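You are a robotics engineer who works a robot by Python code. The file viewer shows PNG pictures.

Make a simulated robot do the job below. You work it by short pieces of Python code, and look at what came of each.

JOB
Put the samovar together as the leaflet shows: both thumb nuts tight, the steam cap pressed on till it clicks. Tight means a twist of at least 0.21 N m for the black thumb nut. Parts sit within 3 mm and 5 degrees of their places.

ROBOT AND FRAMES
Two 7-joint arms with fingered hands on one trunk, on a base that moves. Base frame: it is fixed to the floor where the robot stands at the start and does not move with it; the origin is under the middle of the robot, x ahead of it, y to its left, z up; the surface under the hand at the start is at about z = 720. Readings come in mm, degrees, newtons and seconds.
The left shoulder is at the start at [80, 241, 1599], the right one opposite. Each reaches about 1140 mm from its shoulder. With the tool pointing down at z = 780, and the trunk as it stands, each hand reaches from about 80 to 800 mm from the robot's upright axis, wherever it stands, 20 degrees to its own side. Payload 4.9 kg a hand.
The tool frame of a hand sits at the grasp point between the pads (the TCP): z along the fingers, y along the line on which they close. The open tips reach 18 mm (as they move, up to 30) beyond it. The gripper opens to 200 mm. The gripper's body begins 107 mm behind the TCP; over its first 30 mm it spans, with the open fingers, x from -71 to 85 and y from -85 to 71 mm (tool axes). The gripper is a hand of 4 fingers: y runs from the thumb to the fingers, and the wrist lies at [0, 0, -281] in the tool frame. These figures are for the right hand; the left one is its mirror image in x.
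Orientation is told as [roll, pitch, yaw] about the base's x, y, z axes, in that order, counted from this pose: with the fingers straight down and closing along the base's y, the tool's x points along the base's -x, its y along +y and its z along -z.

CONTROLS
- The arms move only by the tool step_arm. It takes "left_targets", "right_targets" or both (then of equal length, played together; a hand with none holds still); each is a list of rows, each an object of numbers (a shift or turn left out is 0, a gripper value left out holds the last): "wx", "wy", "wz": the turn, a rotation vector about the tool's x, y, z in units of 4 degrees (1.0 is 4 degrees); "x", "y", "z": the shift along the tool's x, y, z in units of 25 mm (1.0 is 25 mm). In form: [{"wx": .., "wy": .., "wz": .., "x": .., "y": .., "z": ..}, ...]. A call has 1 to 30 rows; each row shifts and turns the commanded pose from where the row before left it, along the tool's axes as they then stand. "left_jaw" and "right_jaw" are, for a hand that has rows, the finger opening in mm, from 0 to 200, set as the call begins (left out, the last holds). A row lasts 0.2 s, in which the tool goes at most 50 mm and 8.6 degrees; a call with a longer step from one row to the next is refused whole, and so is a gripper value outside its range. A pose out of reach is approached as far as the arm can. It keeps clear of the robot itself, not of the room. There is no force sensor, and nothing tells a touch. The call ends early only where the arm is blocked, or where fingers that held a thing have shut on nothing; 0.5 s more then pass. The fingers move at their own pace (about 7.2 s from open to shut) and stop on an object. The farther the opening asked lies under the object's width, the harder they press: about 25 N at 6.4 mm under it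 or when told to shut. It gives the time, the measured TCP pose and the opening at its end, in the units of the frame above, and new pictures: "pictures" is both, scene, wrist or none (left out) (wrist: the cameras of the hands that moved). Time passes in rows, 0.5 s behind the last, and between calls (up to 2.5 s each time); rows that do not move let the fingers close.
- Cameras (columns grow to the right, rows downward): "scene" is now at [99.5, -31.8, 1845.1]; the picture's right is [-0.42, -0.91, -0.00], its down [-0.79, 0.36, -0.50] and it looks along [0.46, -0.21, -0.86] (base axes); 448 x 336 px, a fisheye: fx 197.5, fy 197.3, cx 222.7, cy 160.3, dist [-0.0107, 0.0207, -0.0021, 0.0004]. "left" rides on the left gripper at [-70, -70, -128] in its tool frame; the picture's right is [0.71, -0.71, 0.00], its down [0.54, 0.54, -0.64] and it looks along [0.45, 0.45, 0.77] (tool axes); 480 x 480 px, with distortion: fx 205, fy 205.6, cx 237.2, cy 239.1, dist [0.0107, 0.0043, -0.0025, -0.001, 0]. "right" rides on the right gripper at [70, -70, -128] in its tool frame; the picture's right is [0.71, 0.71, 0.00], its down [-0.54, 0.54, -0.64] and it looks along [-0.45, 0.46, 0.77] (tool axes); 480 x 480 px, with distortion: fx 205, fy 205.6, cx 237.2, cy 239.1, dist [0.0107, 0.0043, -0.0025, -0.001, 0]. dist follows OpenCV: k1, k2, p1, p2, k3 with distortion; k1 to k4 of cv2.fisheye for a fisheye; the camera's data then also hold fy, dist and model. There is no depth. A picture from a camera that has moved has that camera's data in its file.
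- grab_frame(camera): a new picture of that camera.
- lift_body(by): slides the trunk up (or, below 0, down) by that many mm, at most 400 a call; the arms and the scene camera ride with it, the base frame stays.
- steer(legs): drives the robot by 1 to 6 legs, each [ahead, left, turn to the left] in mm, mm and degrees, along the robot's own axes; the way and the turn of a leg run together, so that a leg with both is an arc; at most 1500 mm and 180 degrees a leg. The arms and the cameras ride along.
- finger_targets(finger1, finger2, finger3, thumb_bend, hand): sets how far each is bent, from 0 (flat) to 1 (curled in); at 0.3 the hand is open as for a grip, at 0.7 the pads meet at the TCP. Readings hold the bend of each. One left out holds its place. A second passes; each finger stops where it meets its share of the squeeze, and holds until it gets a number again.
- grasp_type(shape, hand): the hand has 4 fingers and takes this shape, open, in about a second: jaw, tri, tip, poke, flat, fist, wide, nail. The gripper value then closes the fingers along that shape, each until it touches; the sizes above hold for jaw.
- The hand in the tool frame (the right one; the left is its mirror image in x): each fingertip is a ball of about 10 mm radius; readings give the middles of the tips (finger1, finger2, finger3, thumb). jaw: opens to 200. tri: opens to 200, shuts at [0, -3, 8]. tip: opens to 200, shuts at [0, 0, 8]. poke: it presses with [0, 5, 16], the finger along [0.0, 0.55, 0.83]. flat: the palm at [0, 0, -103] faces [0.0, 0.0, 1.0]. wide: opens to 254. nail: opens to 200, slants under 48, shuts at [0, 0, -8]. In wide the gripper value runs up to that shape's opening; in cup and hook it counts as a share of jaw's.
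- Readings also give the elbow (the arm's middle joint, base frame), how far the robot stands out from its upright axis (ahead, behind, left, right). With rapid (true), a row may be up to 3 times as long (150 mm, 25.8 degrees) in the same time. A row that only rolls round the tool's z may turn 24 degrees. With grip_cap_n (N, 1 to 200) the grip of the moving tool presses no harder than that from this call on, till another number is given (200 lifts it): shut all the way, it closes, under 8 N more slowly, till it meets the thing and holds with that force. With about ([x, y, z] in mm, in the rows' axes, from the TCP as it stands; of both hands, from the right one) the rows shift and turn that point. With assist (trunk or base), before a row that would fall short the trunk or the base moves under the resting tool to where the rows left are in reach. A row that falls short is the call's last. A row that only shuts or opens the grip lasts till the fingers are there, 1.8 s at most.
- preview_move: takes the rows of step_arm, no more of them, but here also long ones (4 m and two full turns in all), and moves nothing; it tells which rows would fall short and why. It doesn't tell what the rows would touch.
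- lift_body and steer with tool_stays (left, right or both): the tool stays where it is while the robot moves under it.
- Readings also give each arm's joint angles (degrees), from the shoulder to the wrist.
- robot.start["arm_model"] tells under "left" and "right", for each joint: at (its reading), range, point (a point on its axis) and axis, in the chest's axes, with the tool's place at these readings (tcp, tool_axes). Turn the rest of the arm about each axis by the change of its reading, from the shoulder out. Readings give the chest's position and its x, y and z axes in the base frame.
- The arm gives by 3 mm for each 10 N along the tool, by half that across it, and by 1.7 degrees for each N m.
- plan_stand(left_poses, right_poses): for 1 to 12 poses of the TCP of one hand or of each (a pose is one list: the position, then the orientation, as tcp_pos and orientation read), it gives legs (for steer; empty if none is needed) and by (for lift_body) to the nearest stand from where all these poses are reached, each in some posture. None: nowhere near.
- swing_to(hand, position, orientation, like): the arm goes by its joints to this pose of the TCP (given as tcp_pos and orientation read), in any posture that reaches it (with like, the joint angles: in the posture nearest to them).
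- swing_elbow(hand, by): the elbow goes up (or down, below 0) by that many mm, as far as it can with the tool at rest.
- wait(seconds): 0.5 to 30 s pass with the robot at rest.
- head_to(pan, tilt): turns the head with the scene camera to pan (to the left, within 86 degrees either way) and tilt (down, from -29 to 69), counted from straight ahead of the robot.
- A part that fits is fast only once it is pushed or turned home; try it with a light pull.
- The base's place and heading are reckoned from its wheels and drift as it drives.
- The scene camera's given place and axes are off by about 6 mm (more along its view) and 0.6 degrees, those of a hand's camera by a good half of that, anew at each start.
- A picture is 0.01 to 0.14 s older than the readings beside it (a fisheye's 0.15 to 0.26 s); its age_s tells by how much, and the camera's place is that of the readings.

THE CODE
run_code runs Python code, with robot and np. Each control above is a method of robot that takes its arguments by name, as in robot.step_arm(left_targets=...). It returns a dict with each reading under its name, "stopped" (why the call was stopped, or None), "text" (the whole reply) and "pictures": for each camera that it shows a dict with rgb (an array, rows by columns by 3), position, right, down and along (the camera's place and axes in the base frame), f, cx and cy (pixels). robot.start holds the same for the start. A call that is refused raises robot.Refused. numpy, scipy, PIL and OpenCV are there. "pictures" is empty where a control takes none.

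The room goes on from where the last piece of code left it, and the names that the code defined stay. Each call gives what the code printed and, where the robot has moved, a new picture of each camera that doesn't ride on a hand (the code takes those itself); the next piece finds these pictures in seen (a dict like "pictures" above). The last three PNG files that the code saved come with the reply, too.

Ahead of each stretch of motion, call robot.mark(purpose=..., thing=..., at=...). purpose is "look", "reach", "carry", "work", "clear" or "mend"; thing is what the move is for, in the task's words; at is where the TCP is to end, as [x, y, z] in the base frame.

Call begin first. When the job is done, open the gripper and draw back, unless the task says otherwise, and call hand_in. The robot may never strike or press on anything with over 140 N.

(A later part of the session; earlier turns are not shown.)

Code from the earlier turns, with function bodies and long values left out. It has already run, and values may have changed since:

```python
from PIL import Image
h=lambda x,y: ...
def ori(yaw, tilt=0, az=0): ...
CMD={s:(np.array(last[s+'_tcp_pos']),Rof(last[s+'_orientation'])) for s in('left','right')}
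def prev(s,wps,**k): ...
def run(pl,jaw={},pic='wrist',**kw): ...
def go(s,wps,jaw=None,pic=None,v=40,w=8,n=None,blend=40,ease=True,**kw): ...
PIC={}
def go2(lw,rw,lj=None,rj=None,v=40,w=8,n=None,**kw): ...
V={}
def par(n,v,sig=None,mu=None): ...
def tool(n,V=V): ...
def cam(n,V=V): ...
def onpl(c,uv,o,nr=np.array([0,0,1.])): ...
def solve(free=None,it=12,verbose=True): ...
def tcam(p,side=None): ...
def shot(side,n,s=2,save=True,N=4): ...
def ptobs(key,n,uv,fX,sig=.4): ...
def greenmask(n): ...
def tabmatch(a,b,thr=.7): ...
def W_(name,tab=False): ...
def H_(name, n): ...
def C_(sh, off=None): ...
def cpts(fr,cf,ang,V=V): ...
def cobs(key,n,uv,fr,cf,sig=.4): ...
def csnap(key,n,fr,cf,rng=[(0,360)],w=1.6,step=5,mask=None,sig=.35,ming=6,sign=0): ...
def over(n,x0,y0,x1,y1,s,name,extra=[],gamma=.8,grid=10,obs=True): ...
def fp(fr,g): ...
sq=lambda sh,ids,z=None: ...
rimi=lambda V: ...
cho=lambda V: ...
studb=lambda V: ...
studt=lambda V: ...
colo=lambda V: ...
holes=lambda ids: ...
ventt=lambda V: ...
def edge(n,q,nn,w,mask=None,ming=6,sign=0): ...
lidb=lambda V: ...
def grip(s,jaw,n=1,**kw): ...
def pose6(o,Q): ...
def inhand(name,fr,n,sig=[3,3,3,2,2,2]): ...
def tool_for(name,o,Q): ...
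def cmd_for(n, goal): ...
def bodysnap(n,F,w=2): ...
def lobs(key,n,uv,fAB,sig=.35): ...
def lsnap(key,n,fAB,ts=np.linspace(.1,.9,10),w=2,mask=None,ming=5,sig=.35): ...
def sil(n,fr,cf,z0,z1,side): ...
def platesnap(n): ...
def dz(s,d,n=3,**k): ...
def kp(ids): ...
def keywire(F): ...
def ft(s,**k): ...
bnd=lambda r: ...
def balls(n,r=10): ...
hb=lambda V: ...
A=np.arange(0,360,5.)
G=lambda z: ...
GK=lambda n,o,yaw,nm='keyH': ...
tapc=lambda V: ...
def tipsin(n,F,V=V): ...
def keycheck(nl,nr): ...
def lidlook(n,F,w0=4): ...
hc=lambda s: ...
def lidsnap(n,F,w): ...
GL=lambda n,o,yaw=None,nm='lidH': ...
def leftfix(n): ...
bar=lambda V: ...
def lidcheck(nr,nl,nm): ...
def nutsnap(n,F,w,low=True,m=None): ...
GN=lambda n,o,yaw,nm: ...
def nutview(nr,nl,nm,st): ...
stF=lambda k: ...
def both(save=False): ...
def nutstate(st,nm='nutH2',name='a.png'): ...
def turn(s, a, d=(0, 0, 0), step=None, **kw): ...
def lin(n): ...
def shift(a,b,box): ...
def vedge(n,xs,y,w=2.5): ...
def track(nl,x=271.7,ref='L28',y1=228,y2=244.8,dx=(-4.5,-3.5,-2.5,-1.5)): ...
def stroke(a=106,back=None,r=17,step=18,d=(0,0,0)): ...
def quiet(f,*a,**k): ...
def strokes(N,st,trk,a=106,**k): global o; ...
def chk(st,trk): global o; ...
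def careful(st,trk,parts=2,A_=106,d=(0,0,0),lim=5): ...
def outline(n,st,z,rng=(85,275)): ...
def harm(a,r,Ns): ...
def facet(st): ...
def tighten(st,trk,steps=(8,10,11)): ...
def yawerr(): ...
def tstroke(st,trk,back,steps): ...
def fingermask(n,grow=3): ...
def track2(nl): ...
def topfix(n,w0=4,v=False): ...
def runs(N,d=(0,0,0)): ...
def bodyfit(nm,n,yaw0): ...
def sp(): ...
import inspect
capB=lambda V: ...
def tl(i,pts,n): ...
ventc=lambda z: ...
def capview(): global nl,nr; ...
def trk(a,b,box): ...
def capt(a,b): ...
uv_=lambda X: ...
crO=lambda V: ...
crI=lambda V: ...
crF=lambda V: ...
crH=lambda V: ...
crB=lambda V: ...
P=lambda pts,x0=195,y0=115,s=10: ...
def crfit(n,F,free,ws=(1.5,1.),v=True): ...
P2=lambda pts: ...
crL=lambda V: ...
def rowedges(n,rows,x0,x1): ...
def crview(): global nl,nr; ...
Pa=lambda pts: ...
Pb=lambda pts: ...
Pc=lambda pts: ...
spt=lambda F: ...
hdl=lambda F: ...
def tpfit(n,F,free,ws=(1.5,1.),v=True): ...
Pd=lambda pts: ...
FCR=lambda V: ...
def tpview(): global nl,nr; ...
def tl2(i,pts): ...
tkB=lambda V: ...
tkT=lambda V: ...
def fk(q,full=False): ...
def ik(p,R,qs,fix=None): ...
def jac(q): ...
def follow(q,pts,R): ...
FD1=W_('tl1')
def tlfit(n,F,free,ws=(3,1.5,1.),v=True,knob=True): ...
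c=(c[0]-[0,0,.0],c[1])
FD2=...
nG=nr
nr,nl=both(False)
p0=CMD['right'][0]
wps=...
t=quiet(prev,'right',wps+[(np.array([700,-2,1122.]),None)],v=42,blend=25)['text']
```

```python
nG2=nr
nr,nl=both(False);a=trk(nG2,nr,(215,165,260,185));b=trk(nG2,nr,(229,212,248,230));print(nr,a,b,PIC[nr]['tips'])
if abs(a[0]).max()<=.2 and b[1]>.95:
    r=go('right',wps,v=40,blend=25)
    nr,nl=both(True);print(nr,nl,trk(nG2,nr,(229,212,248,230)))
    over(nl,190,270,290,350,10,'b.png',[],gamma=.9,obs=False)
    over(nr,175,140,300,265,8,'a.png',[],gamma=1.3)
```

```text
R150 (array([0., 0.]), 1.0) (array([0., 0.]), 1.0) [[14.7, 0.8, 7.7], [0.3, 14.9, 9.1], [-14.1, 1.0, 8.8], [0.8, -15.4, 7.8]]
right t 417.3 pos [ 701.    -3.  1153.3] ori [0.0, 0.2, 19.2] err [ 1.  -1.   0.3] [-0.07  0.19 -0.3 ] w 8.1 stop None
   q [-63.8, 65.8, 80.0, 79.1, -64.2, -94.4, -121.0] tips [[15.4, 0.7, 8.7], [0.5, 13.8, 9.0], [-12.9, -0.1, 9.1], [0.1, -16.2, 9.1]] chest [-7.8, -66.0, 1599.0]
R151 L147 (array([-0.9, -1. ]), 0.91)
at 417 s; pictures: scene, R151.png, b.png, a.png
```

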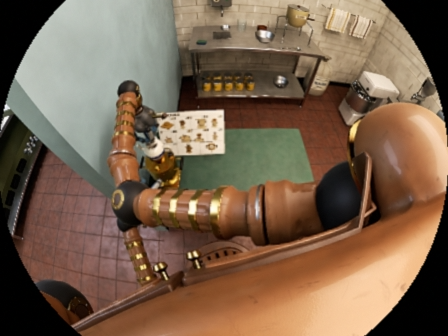

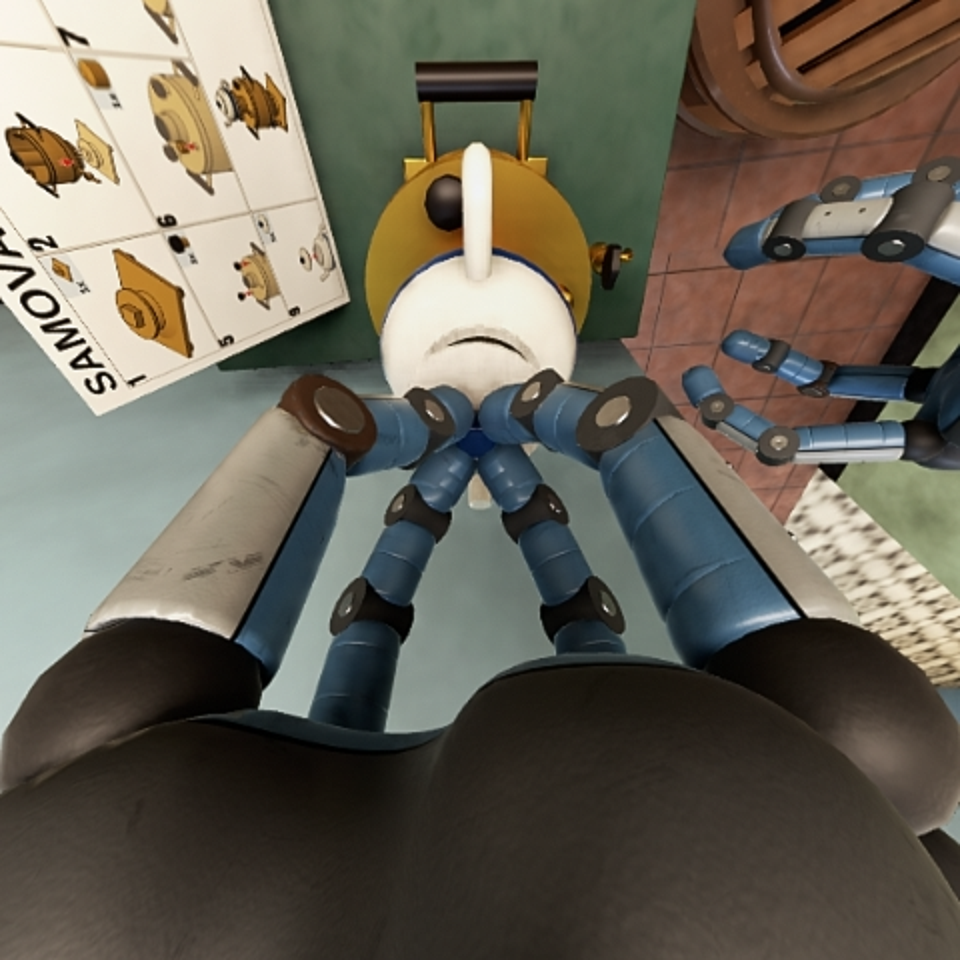

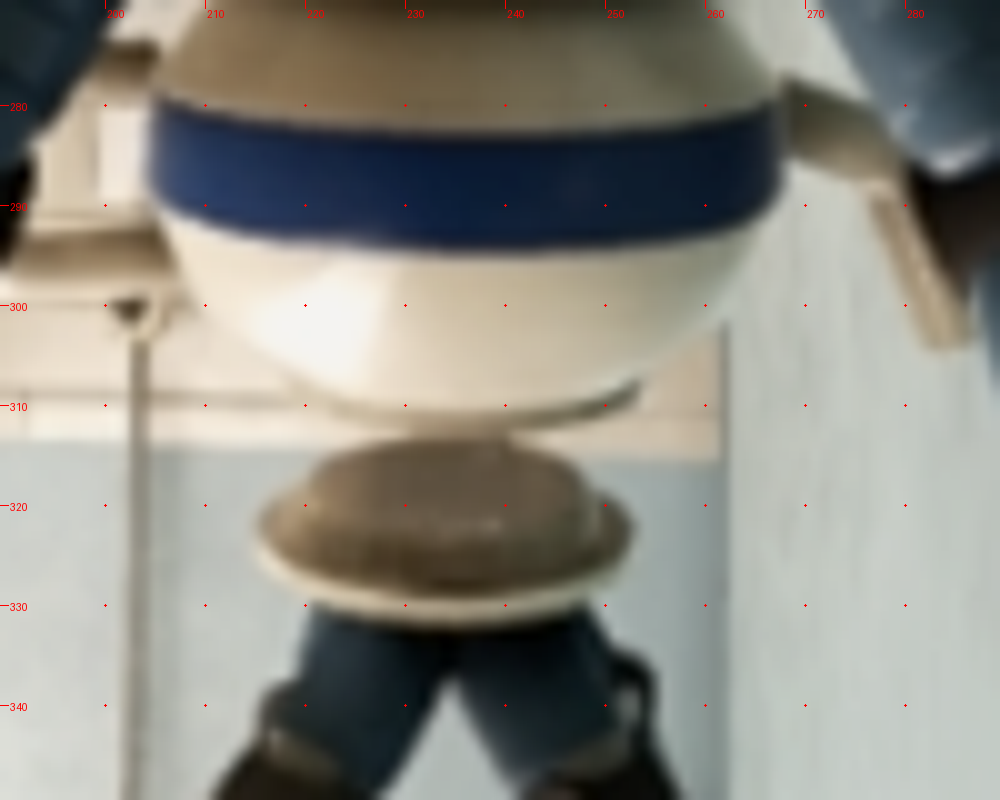

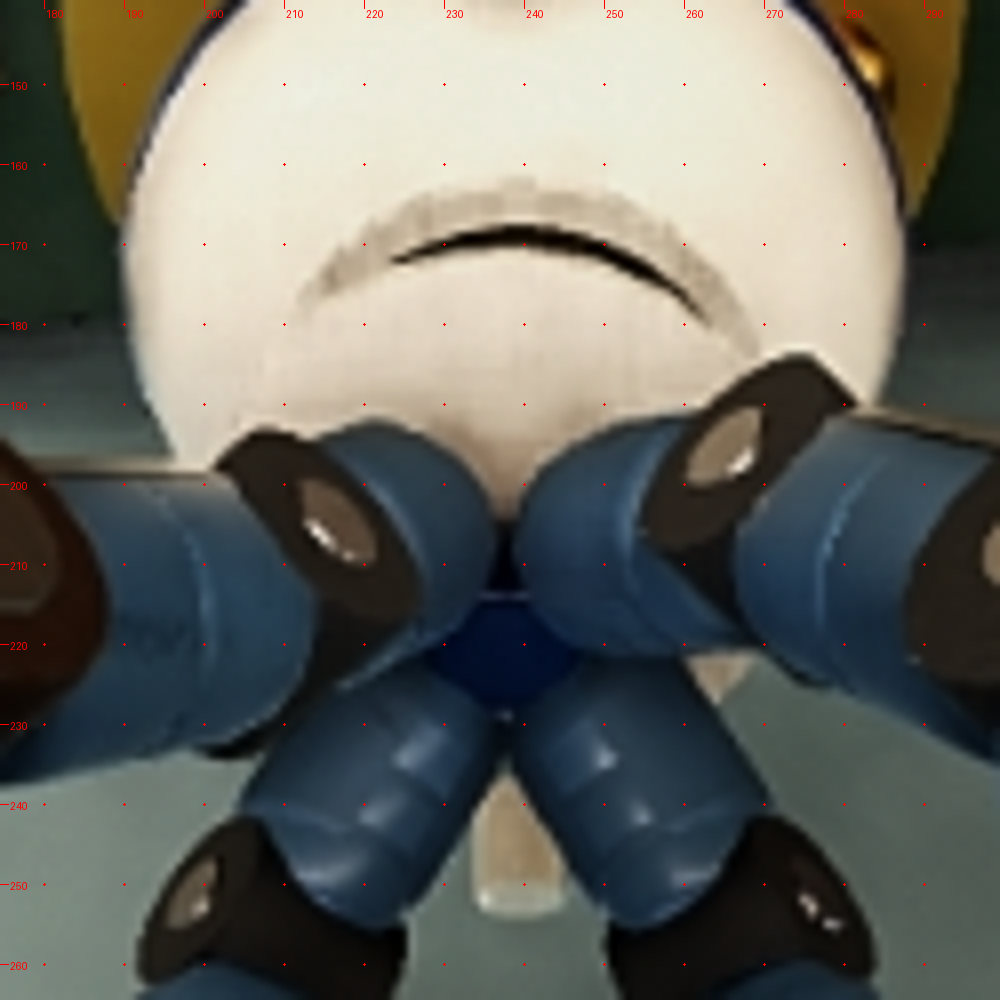

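```python
n=nr;par('tp2',V['tp1']+[0,3,0,0,0,0],[5,5,1.5,.05,.05,.1]);FT2=W_('tp2');m=fingermask(n)
for w in(4,2,1):
    csnap('tpB',n,FT2,'tpB',[(15,70),(-70,-15)],w=w,mask=m,step=3,sign=-1);solve(['tp2'],verbose=False)
csnap('tpI',n,FT2,'tpI',[(-25,25)],w=1.,step=4,sign=1);solve(['tp2'])
par('tlL',[32.2,7.],[.3,1]);solve
# lower rim edge from the pictures at the table
csnap('tlL','R147',FD2,'tlL',[(-45,45)],w=2,step=4);solve(['tlL'])
inhand('tlH',FD2,'R148',[3,3,.5,.01,.01,.01]);FH=H_('tlH',n)
for w in(2,1): csnap('tlL',n,FH,'tlL',[(-28,28)],w=w,step=2,sign=-1,ming=25);solve(['tlH'])
print('lid-mouth',FH(V)[0]-(FT2(V)[0]+[0,0,86.3]))
over(nr,175,115,300,240,8,'a.png',[],gamma=1.3)
```

```text
tp2 [ 698.78   -1.84 1014.27    0.12   -0.08   64.41] +- [0.16 0.18 0.59 0.05 0.05 0.1 ]
{'tpB@R151': 0.1, 'tpI@R151': 0.12}
tlL [32.4   7.06] +- [0.22 0.64]
{'tlL@R147': 0.49}
tlH [  0.08   0.26 -40.32   0.05   0.07  24.64] +- [0.33 0.63 0.5  0.01 0.01 0.01]
{'tlL@R151': 0.13}
tlH [  0.12   0.05 -40.33   0.05   0.07  24.64] +- [0.27 0.29 0.5  0.01 0.01 0.01]
{'tlL@R151': 0.14}
lid-mouth [ 1.62 -0.69 12.97]
at 417 s; pictures: a.png
```

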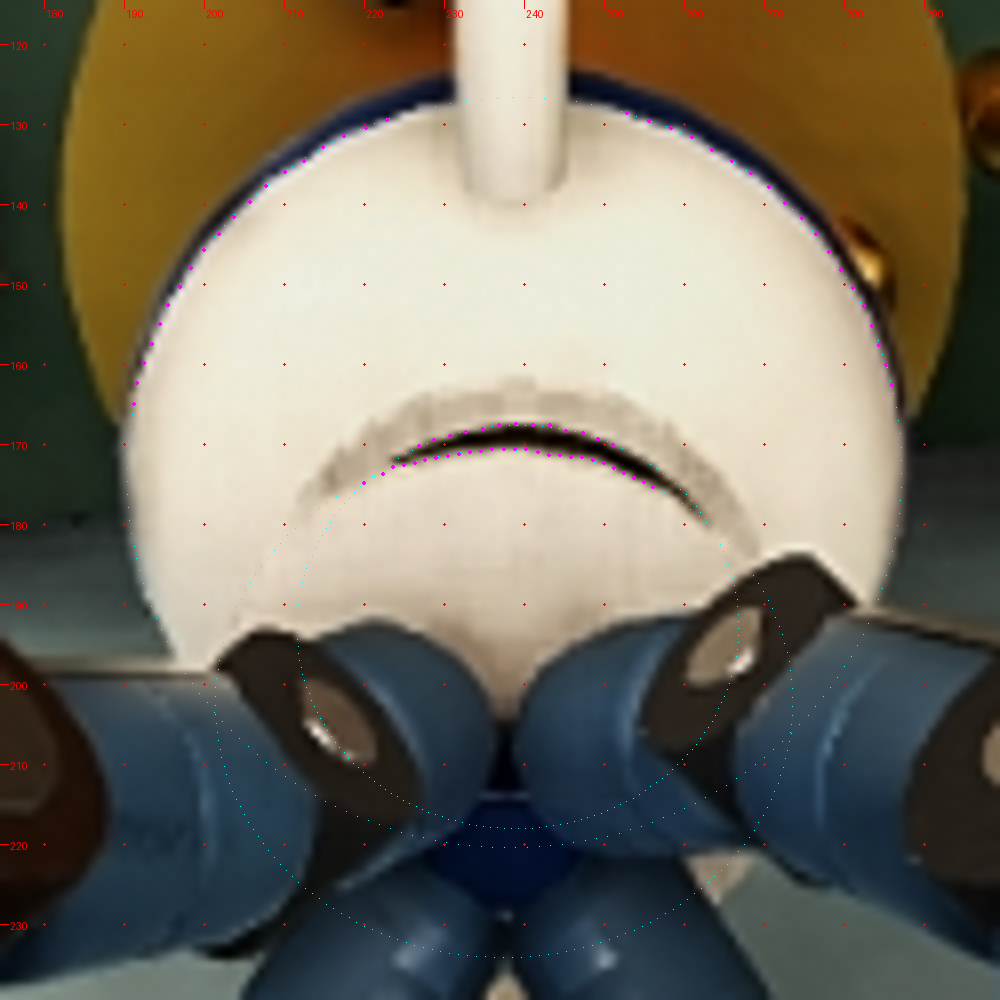

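```python
def tlview():
    global nr,nl
    nr,nl=both(False);m=fingermask(nr)
    for w in(3,1.2):
        csnap('tpB',nr,FT2,'tpB',[(15,60),(-60,-15)],w=w,mask=m,step=3,sign=-1);solve(['d_'+nr],verbose=False)
    FH=H_('tlH',nr);print(nr,nl,'lid-mouth',FH(V)[0]-(FT2(V)[0]+[0,0,86.3]),'err',tcam(PIC[nr])[0]-CMD['right'][0],'knob',trk('R151',nr,(229,212,248,230)))
    a=over(nr,178,125,298,245,6,None,[cpts(FH,C_('tlL'),A[::3])],gamma=2)
    b=over(nl,200,270,272,342,10,None,[],gamma=1.2,obs=False)
    o=Image.new('RGB',(1445,725));o.paste(a,(0,0));o.paste(b,(725,0));o.save('a.png')
print(tcam(PIC[nr])[0]-CMD['right'][0])
dz('right',[-0.6,2.8,-13],3);tlview()
```

```text
[-0.22 -0.26  1.45]
right t 418.3 pos [ 698.8    1.3 1139. ] ori [0.0, 0.2, 19.1] err [-0.6  0.5 -1. ] [-0.07  0.19 -0.4 ] w 8.1 stop None
   q [-64.1, 65.6, 81.1, 78.3, -64.2, -93.0, -120.4] tips [[15.4, 0.7, 8.7], [0.5, 13.8, 9.0], [-12.9, -0.1, 9.1], [0.1, -16.2, 9.1]] chest [-7.6, -66.8, 1596.8]
R152 L148 lid-mouth [ 0.03  3.57 -0.99] err [-0.28  0.8   0.73] knob (array([0., 0.]), 0.99)
at 418 s; pictures: scene, a.png
```

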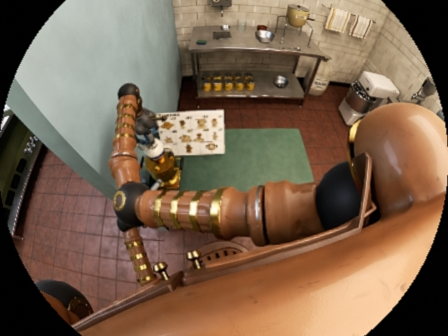

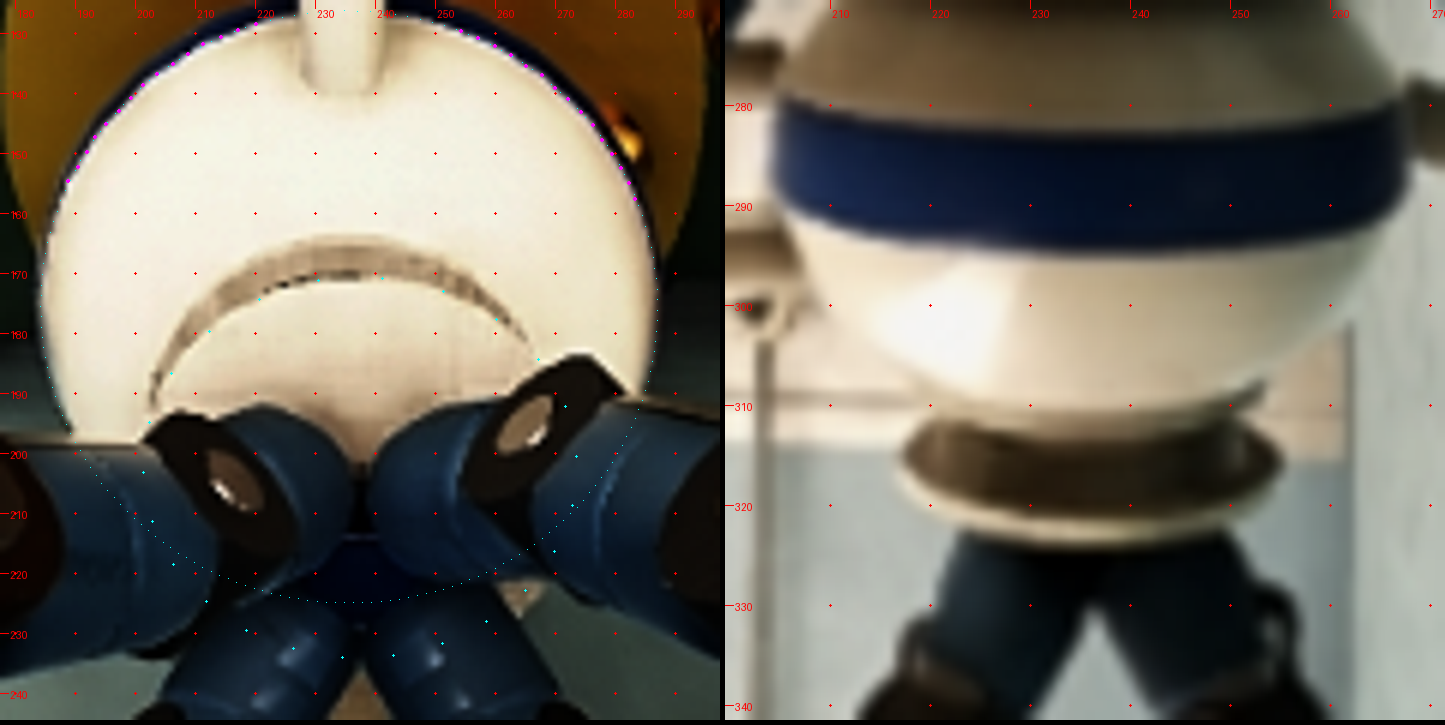

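```python
dz('right',[0.9,-0.9,-10],3);tlview()
```

```text
right t 419.2 pos [ 700.6    1.3 1130.3] ori [0.0, 0.3, 19.1] err [0.3 1.4 0.3] [-0.1   0.28 -0.4 ] w 8.1 stop None
   q [-63.8, 65.0, 81.3, 77.3, -63.6, -92.4, -119.9] tips [[15.4, 0.7, 8.7], [0.5, 13.8, 9.0], [-12.9, -0.1, 9.1], [0.1, -16.2, 9.1]] chest [-7.7, -66.9, 1596.8]
R153 L149 lid-mouth [  1.37   2.98 -10.85] err [-0.21  1.85 -0.11] knob (array([0., 0.]), 0.99)
at 419 s; pictures: scene, a.png
```

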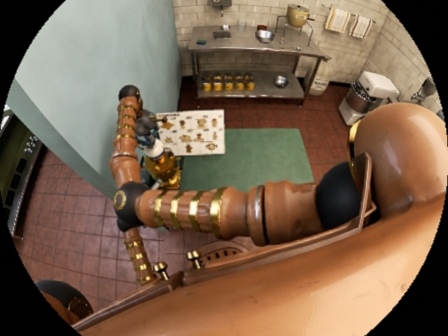

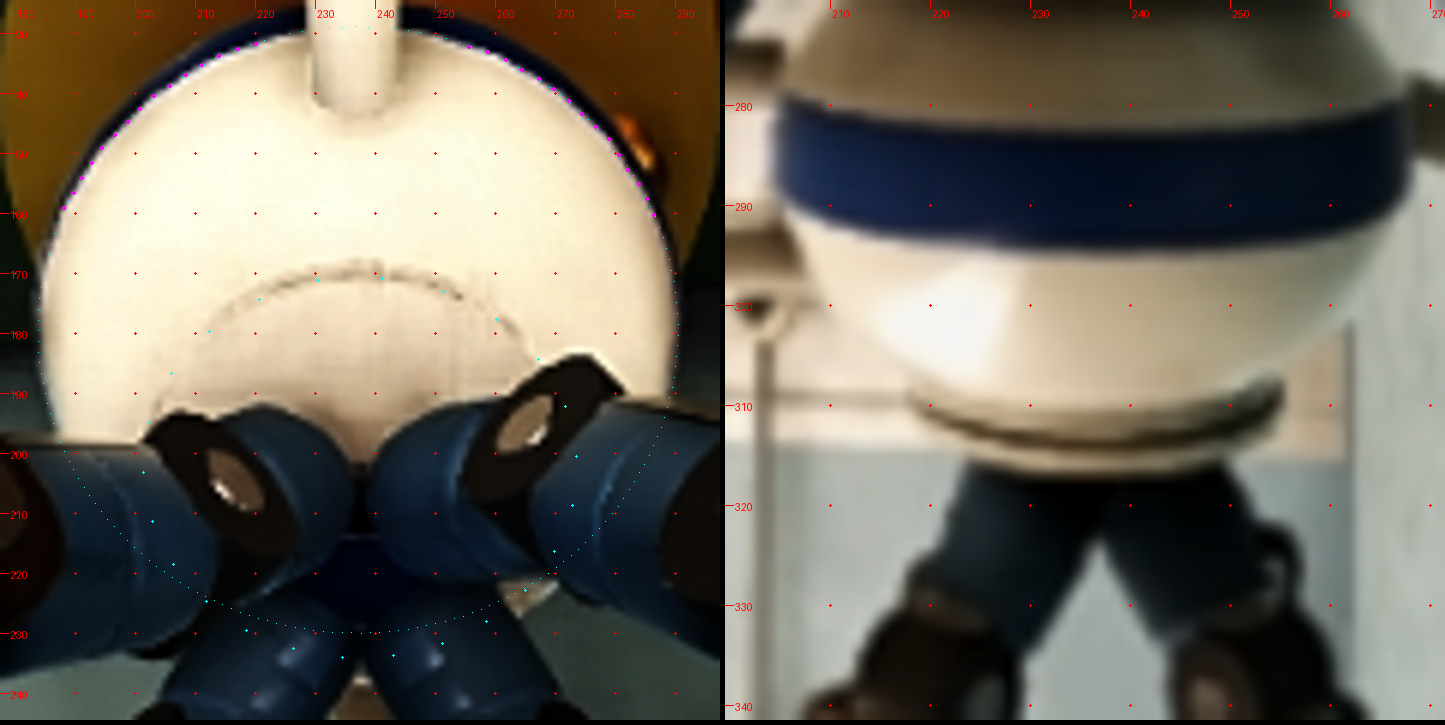

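```python
dz('right',[-0.2,-0.4,-3.6],2);tlview()
```

```text
right t 419.9 pos [ 699.9    0.5 1128.9] ori [0.0, 0.1, 19.1] err [-0.2  1.   2.5] [-0.03  0.09 -0.4 ] w 8.1 stop None
   q [-63.9, 64.8, 81.3, 77.4, -63.4, -92.2, -120.0] tips [[15.4, 0.7, 8.7], [0.5, 13.8, 9.0], [-12.9, -0.1, 9.1], [0.1, -16.2, 9.1]] chest [-7.9, -66.9, 1596.9]
R154 L150 lid-mouth [  0.55   2.24 -11.82] err [-1.06  2.07  3.29] knob (array([0.1, 0. ]), 0.98)
at 420 s; pictures: scene, a.png
```

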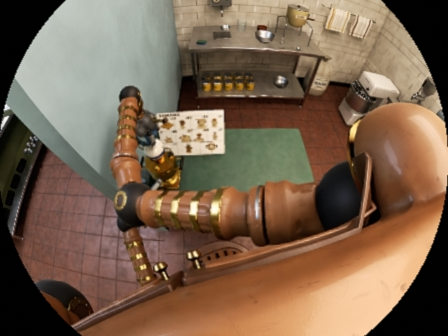

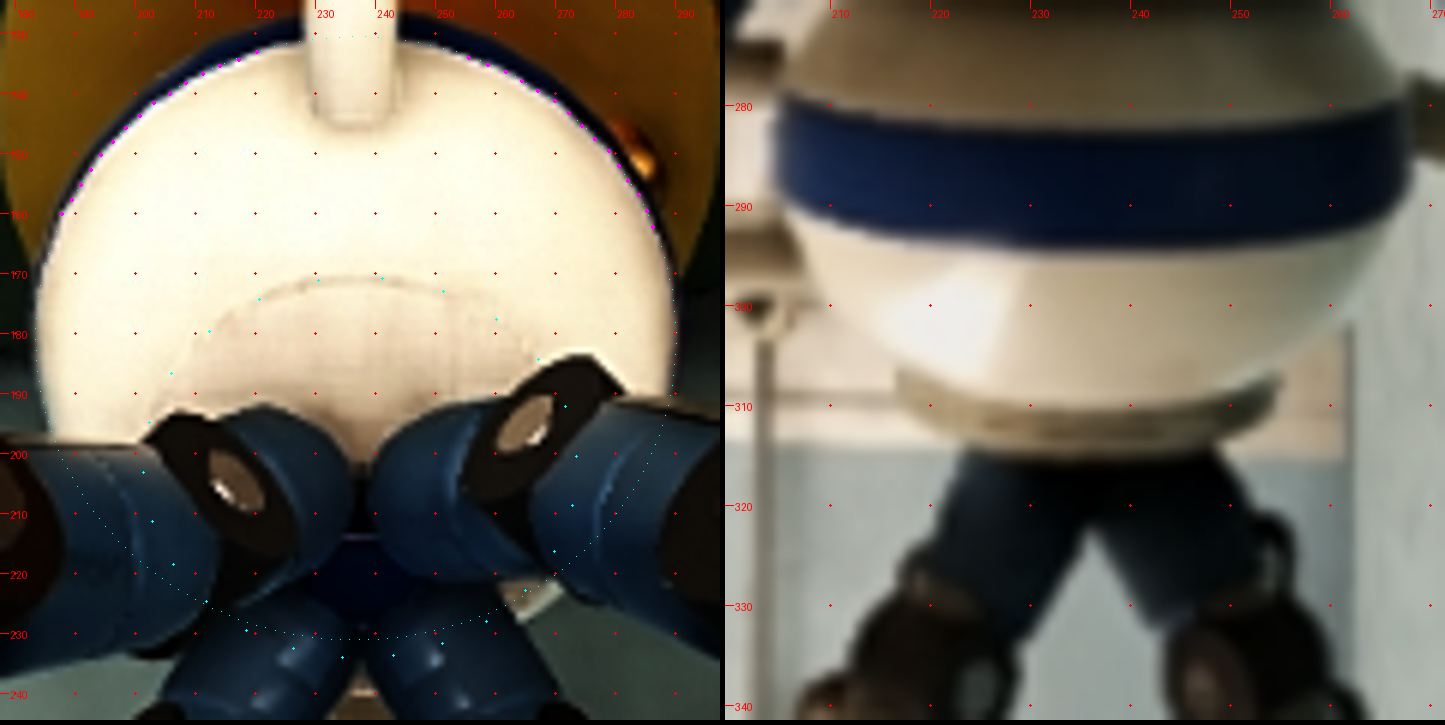

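```python
robot.mark(purpose='clear',thing='teapot lid',at=[695,-10,1180])
p0=CMD['right'][0]+[0,0,2.]
r=run({'right':[(p0,CMD['right'][1])]*3},{'right':40},None)
r=go('right',[(p0+[0,0,25],None),(p0+[-4,-9,52],None)],jaw=80,blend=10,n=3)
nr,nl=both(True);print(nr,nl)
over(nl,150,40,330,345,4,'b.png',[],gamma=.7,obs=False).rotate(180).save('b.png')
```

```text
right t 420.9 pos [ 699.1   -1.  1128.7] ori [0.0, 0.2, 19.1] err [-1.  -0.5  0.3] [-0.07  0.19 -0.4 ] w 28.9 stop None
   q [-63.9, 64.8, 81.3, 77.6, -63.4, -92.4, -120.1] tips [[25.2, 0.4, 7.8], [0.7, 24.3, 8.4], [-24.6, -0.6, 8.1], [0.3, -25.9, 9.0]] chest [-7.6, -66.9, 1596.8]
right t 422.1 pos [ 696.1   -9.6 1180.4] ori [0.0, 0.0, 19.6] err [ 0.  -0.1  0. ] [0.  0.  0.1] w 80.0 stop None
   q [-64.6, 67.5, 79.6, 82.3, -66.0, -96.4, -123.5] tips [[49.8, 0.0, 7.9], [0.1, 49.9, 7.9], [-49.8, 0.4, 7.8], [0.1, -50.3, 7.8]] chest [-7.9, -66.9, 1596.8]
R155 L151
at 422 s; pictures: scene, R155.png, b.png
```

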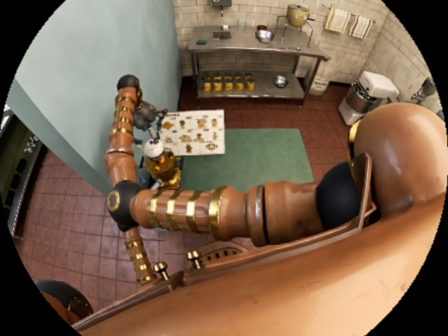

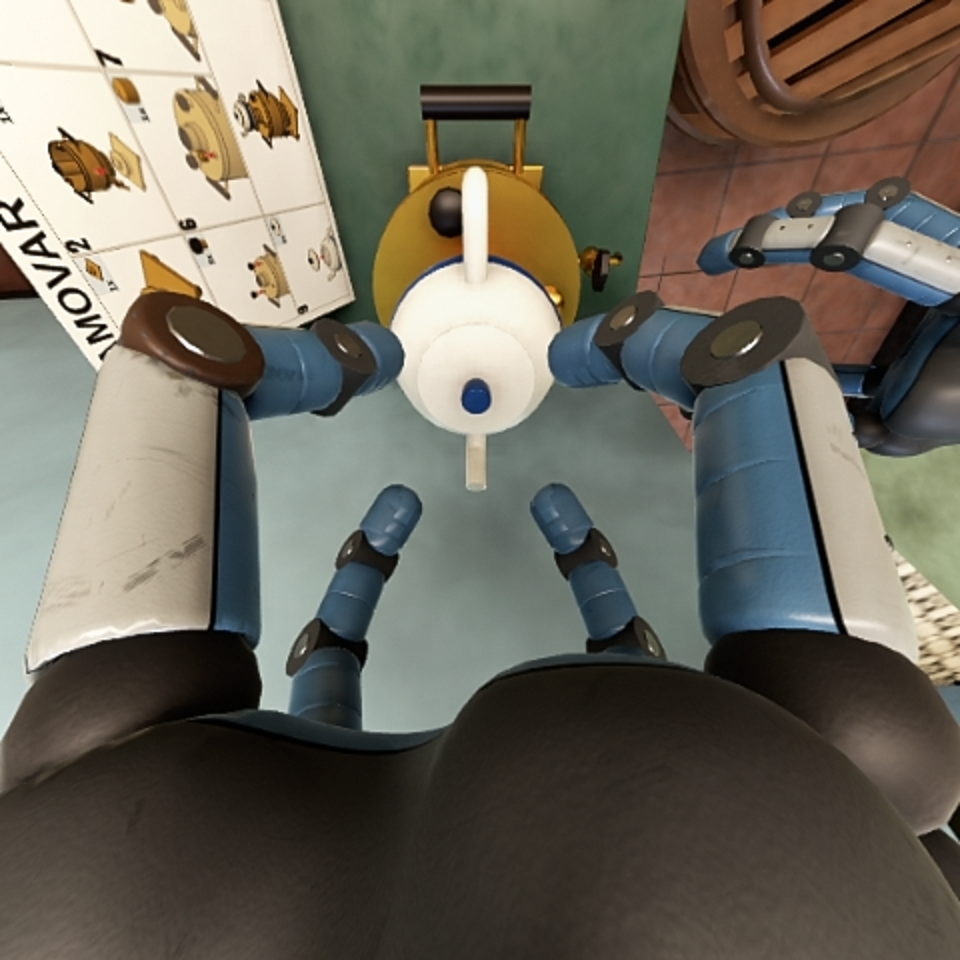

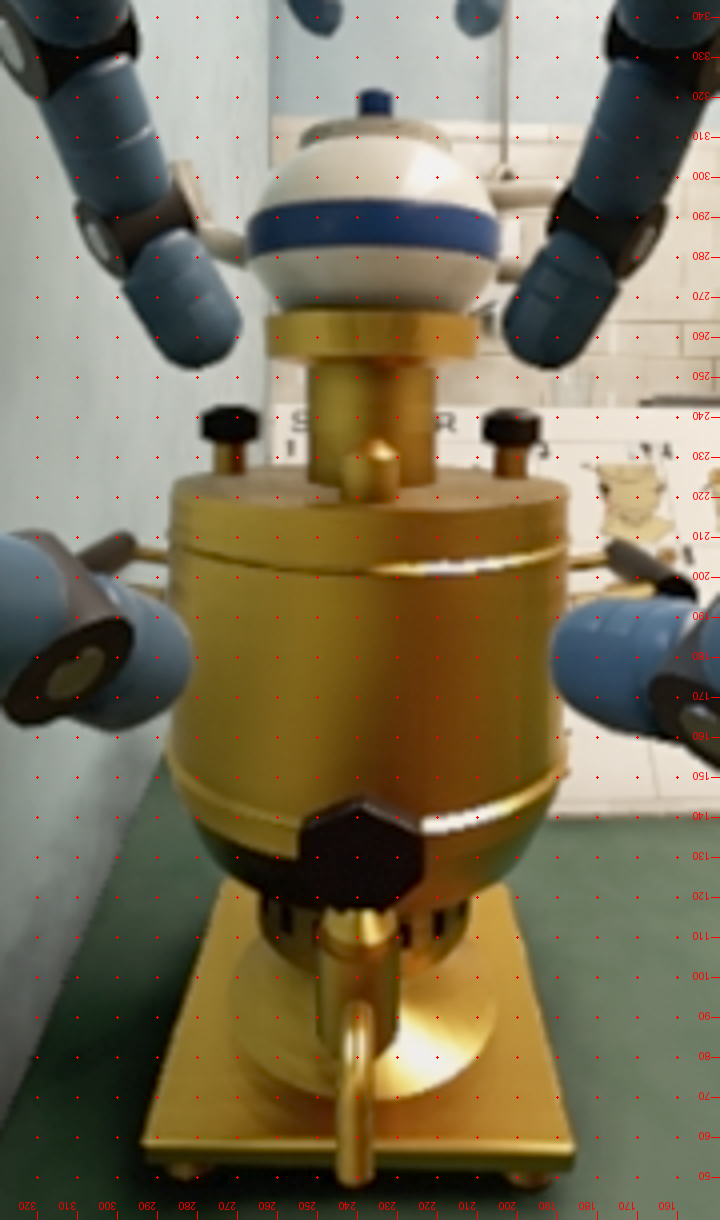

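```python
n=nr;m=fingermask(n)
par('lid6',V['lid5']+[0,3,0,0,0,0],[5,5,1,.05,.05,.01]);FL6=W_('lid6');par('tp3',V['tp2'],[5,5,1.5,.05,.05,5]);FT3=W_('tp3')
par('tl3',[699,-2,1093.5,0,0,0],[5,5,.7,.05,.05,.01]);FD3=W_('tl3')
for w in(3,1.5,1):
    csnap('lido',n,FL6,'lido',[(40,85),(-75,-40)],mask=m,w=w,step=3,ming=4)
    csnap('tpB',n,FT3,'tpB',[(15,65),(-65,-15)],w=w,mask=m,step=3,sign=-1)
    csnap('tkB',n,FD3,tkB,[(-60,60)],w=w,step=12,sign=1);csnap('tkT',n,FD3,tkT,[(90,270)],w=w,step=12,sign=1)
    solve(['lid6','tp3','tl3'],verbose=False)
ptobs('spt',n,[h(476.5,486)],spt(FT3));lobs('hdl',n,[h(475,190),h(475.5,260)],hdl(FT3))
solve(['lid6','tp3','tl3'])
a,b=onpl(cam(n),h(410,165.5),735)[0],onpl(cam(n),h(543,166),735)[0];print('plate yaw',np.degrees(np.arctan2(*(a-b)[1::-1])))
a,b=onpl(cam(n),h(421,85),922)[0],onpl(cam(n),h(531,86),922)[0];print('body handle yaw',np.degrees(np.arctan2(*(a-b)[1::-1])))
o=quiet(track2,nl);print('spout vs plate',o['spout']-o['plate'],'body vs plate',o['body']-o['plate'])
print({k:trk('L124',nl,v) for k,v in dict(cap=(228,217,246,236),nutR=(192,222,212,245),nutL=(262,222,282,246),key=(220,112,256,146),plate=(183,52,297,66)).items()})
lw=[(CMD['left'][0]+np.array([-75,35,60.]),None)];rw=[(np.array([500,-400,1120.]),ori(0))]
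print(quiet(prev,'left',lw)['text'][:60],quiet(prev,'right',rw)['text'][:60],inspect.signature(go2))
```

```text
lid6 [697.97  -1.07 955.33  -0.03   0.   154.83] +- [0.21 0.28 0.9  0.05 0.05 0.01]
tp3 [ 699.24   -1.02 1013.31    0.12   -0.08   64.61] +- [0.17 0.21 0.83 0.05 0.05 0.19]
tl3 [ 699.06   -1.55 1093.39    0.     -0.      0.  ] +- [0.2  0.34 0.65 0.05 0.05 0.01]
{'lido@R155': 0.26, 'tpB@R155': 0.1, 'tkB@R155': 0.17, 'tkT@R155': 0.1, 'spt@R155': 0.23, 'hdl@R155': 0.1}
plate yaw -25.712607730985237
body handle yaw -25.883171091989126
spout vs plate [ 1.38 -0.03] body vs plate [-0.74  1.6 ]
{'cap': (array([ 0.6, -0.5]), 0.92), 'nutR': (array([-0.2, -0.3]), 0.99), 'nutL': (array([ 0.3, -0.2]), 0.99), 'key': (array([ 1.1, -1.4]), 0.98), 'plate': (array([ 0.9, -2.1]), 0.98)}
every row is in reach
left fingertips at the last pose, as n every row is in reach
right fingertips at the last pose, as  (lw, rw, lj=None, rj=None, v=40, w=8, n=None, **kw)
at 422 s; pictures: scene
```

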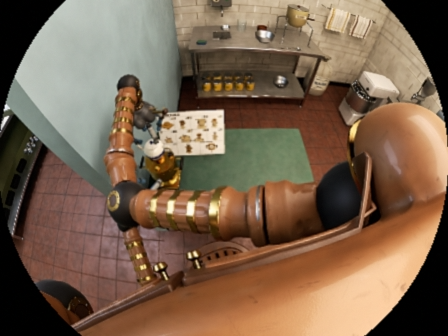

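```python
robot.mark(purpose='clear',thing='samovar',at=[500,-400,1120])
rw=[(np.array([650,-110,1185.]),None),(np.array([500,-400,1120.]),ori(0))]
r=go2(lw,rw,110,110)
shot('left','Lend',save=False);shot('right','Rend',save=True)
Image.fromarray((255*(PIC['Lend']['rgb']/255.)**.75).astype(np.uint8)).crop((150,50,330,290)).rotate(180).resize((810,1080),Image.BICUBIC).save('b.png')
```

```text
left t 425.5 pos [ 451.3  112.9 1051.8] ori [37.9, 31.0, -148.6] err [-1.3  0.1  2.4] [0.07 0.04 0.05] w 110.6 stop None
   q [2.4, -34.2, 2.9, 134.9, 26.7, -59.8, -78.8] tips [[-64.5, -0.5, 8.3], [0.1, 66.3, 7.9], [65.2, -0.1, 8.4], [0.5, -64.6, 8.7]] chest [-7.9, -67.9, 1597.8]
right t 425.5 pos [ 498.5 -399.6 1121.9] ori [-0.1, 0.1, -0.3] err [-1.5  0.4  1.9] [-0.1  0.1 -0.3] w 109.4 stop None
   q [-55.2, 52.1, 97.3, 123.8, -54.1, -105.0, -155.8] tips [[64.6, -0.2, 8.0], [-0.6, 64.9, 8.3], [-65.6, 0.6, 8.4], [-0.6, -65.6, 8.1]] chest [-7.9, -67.9, 1597.8]
at 426 s; pictures: scene, Rend.png, b.png
```

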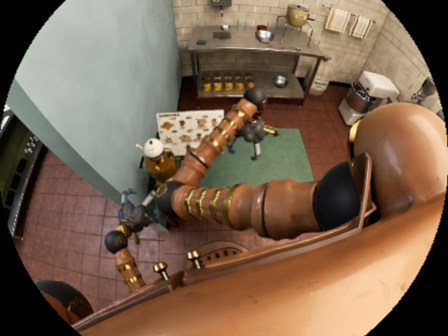

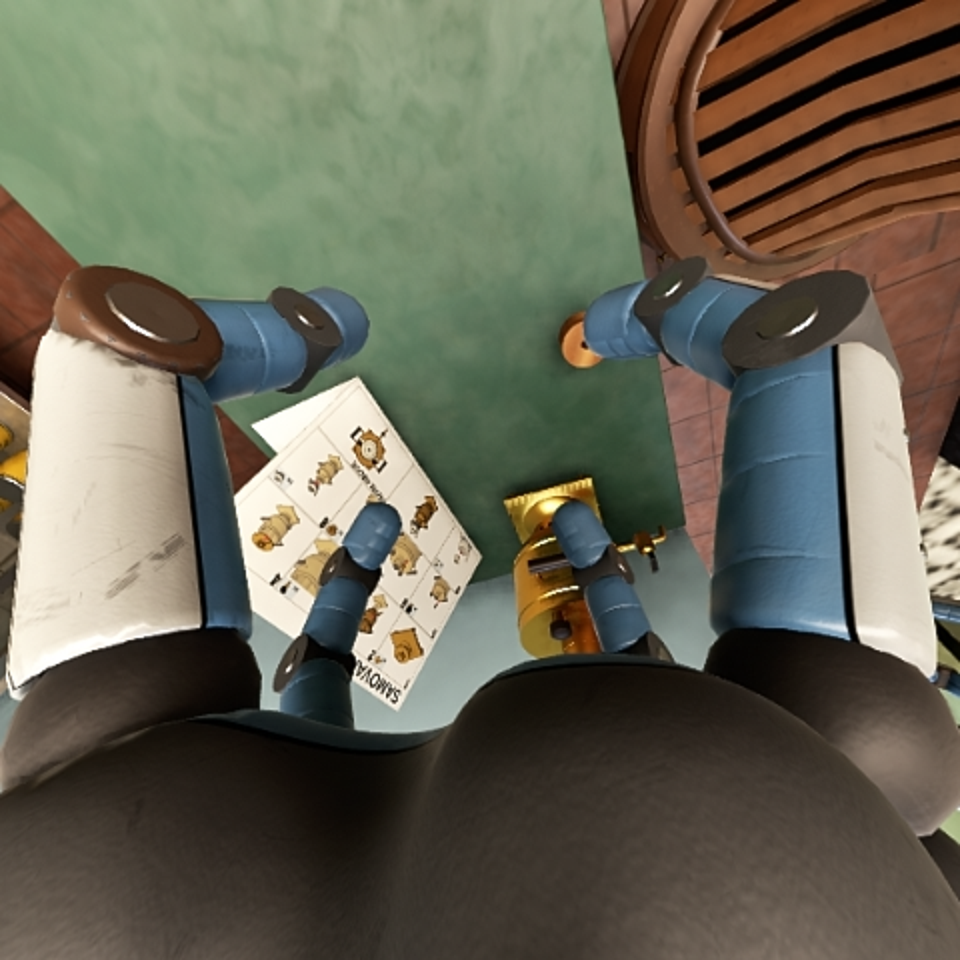

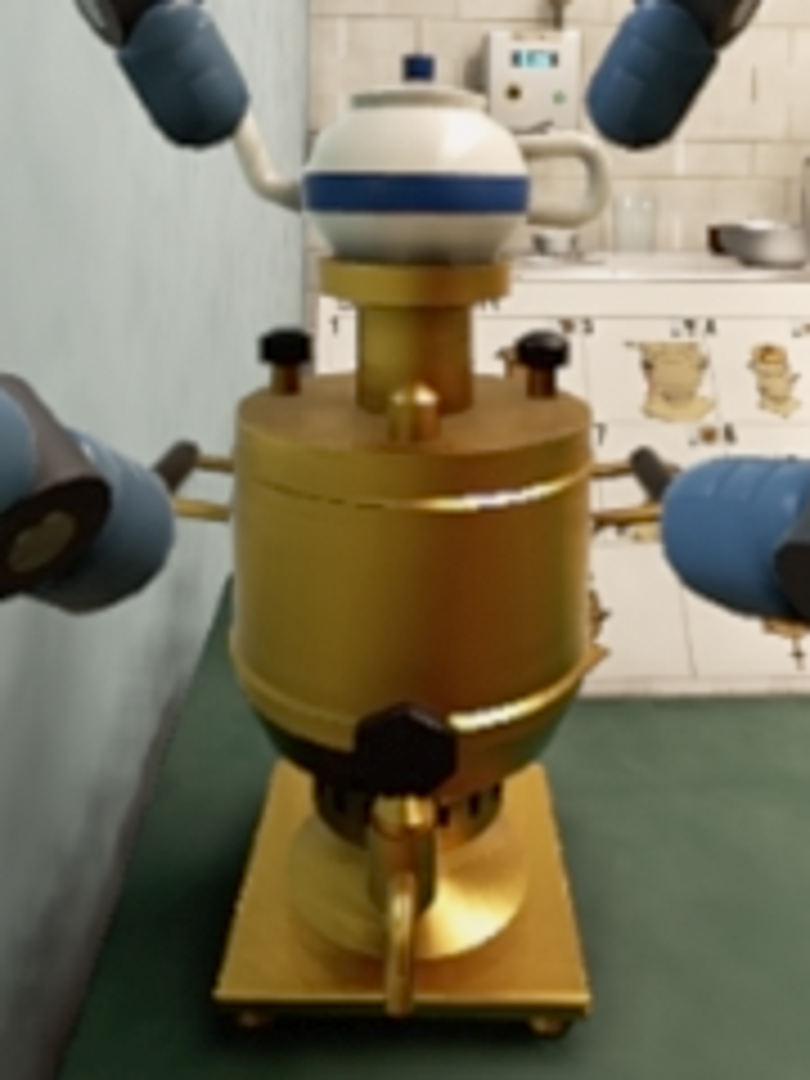

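Request:
hand_in()

```text
Handed in.
```

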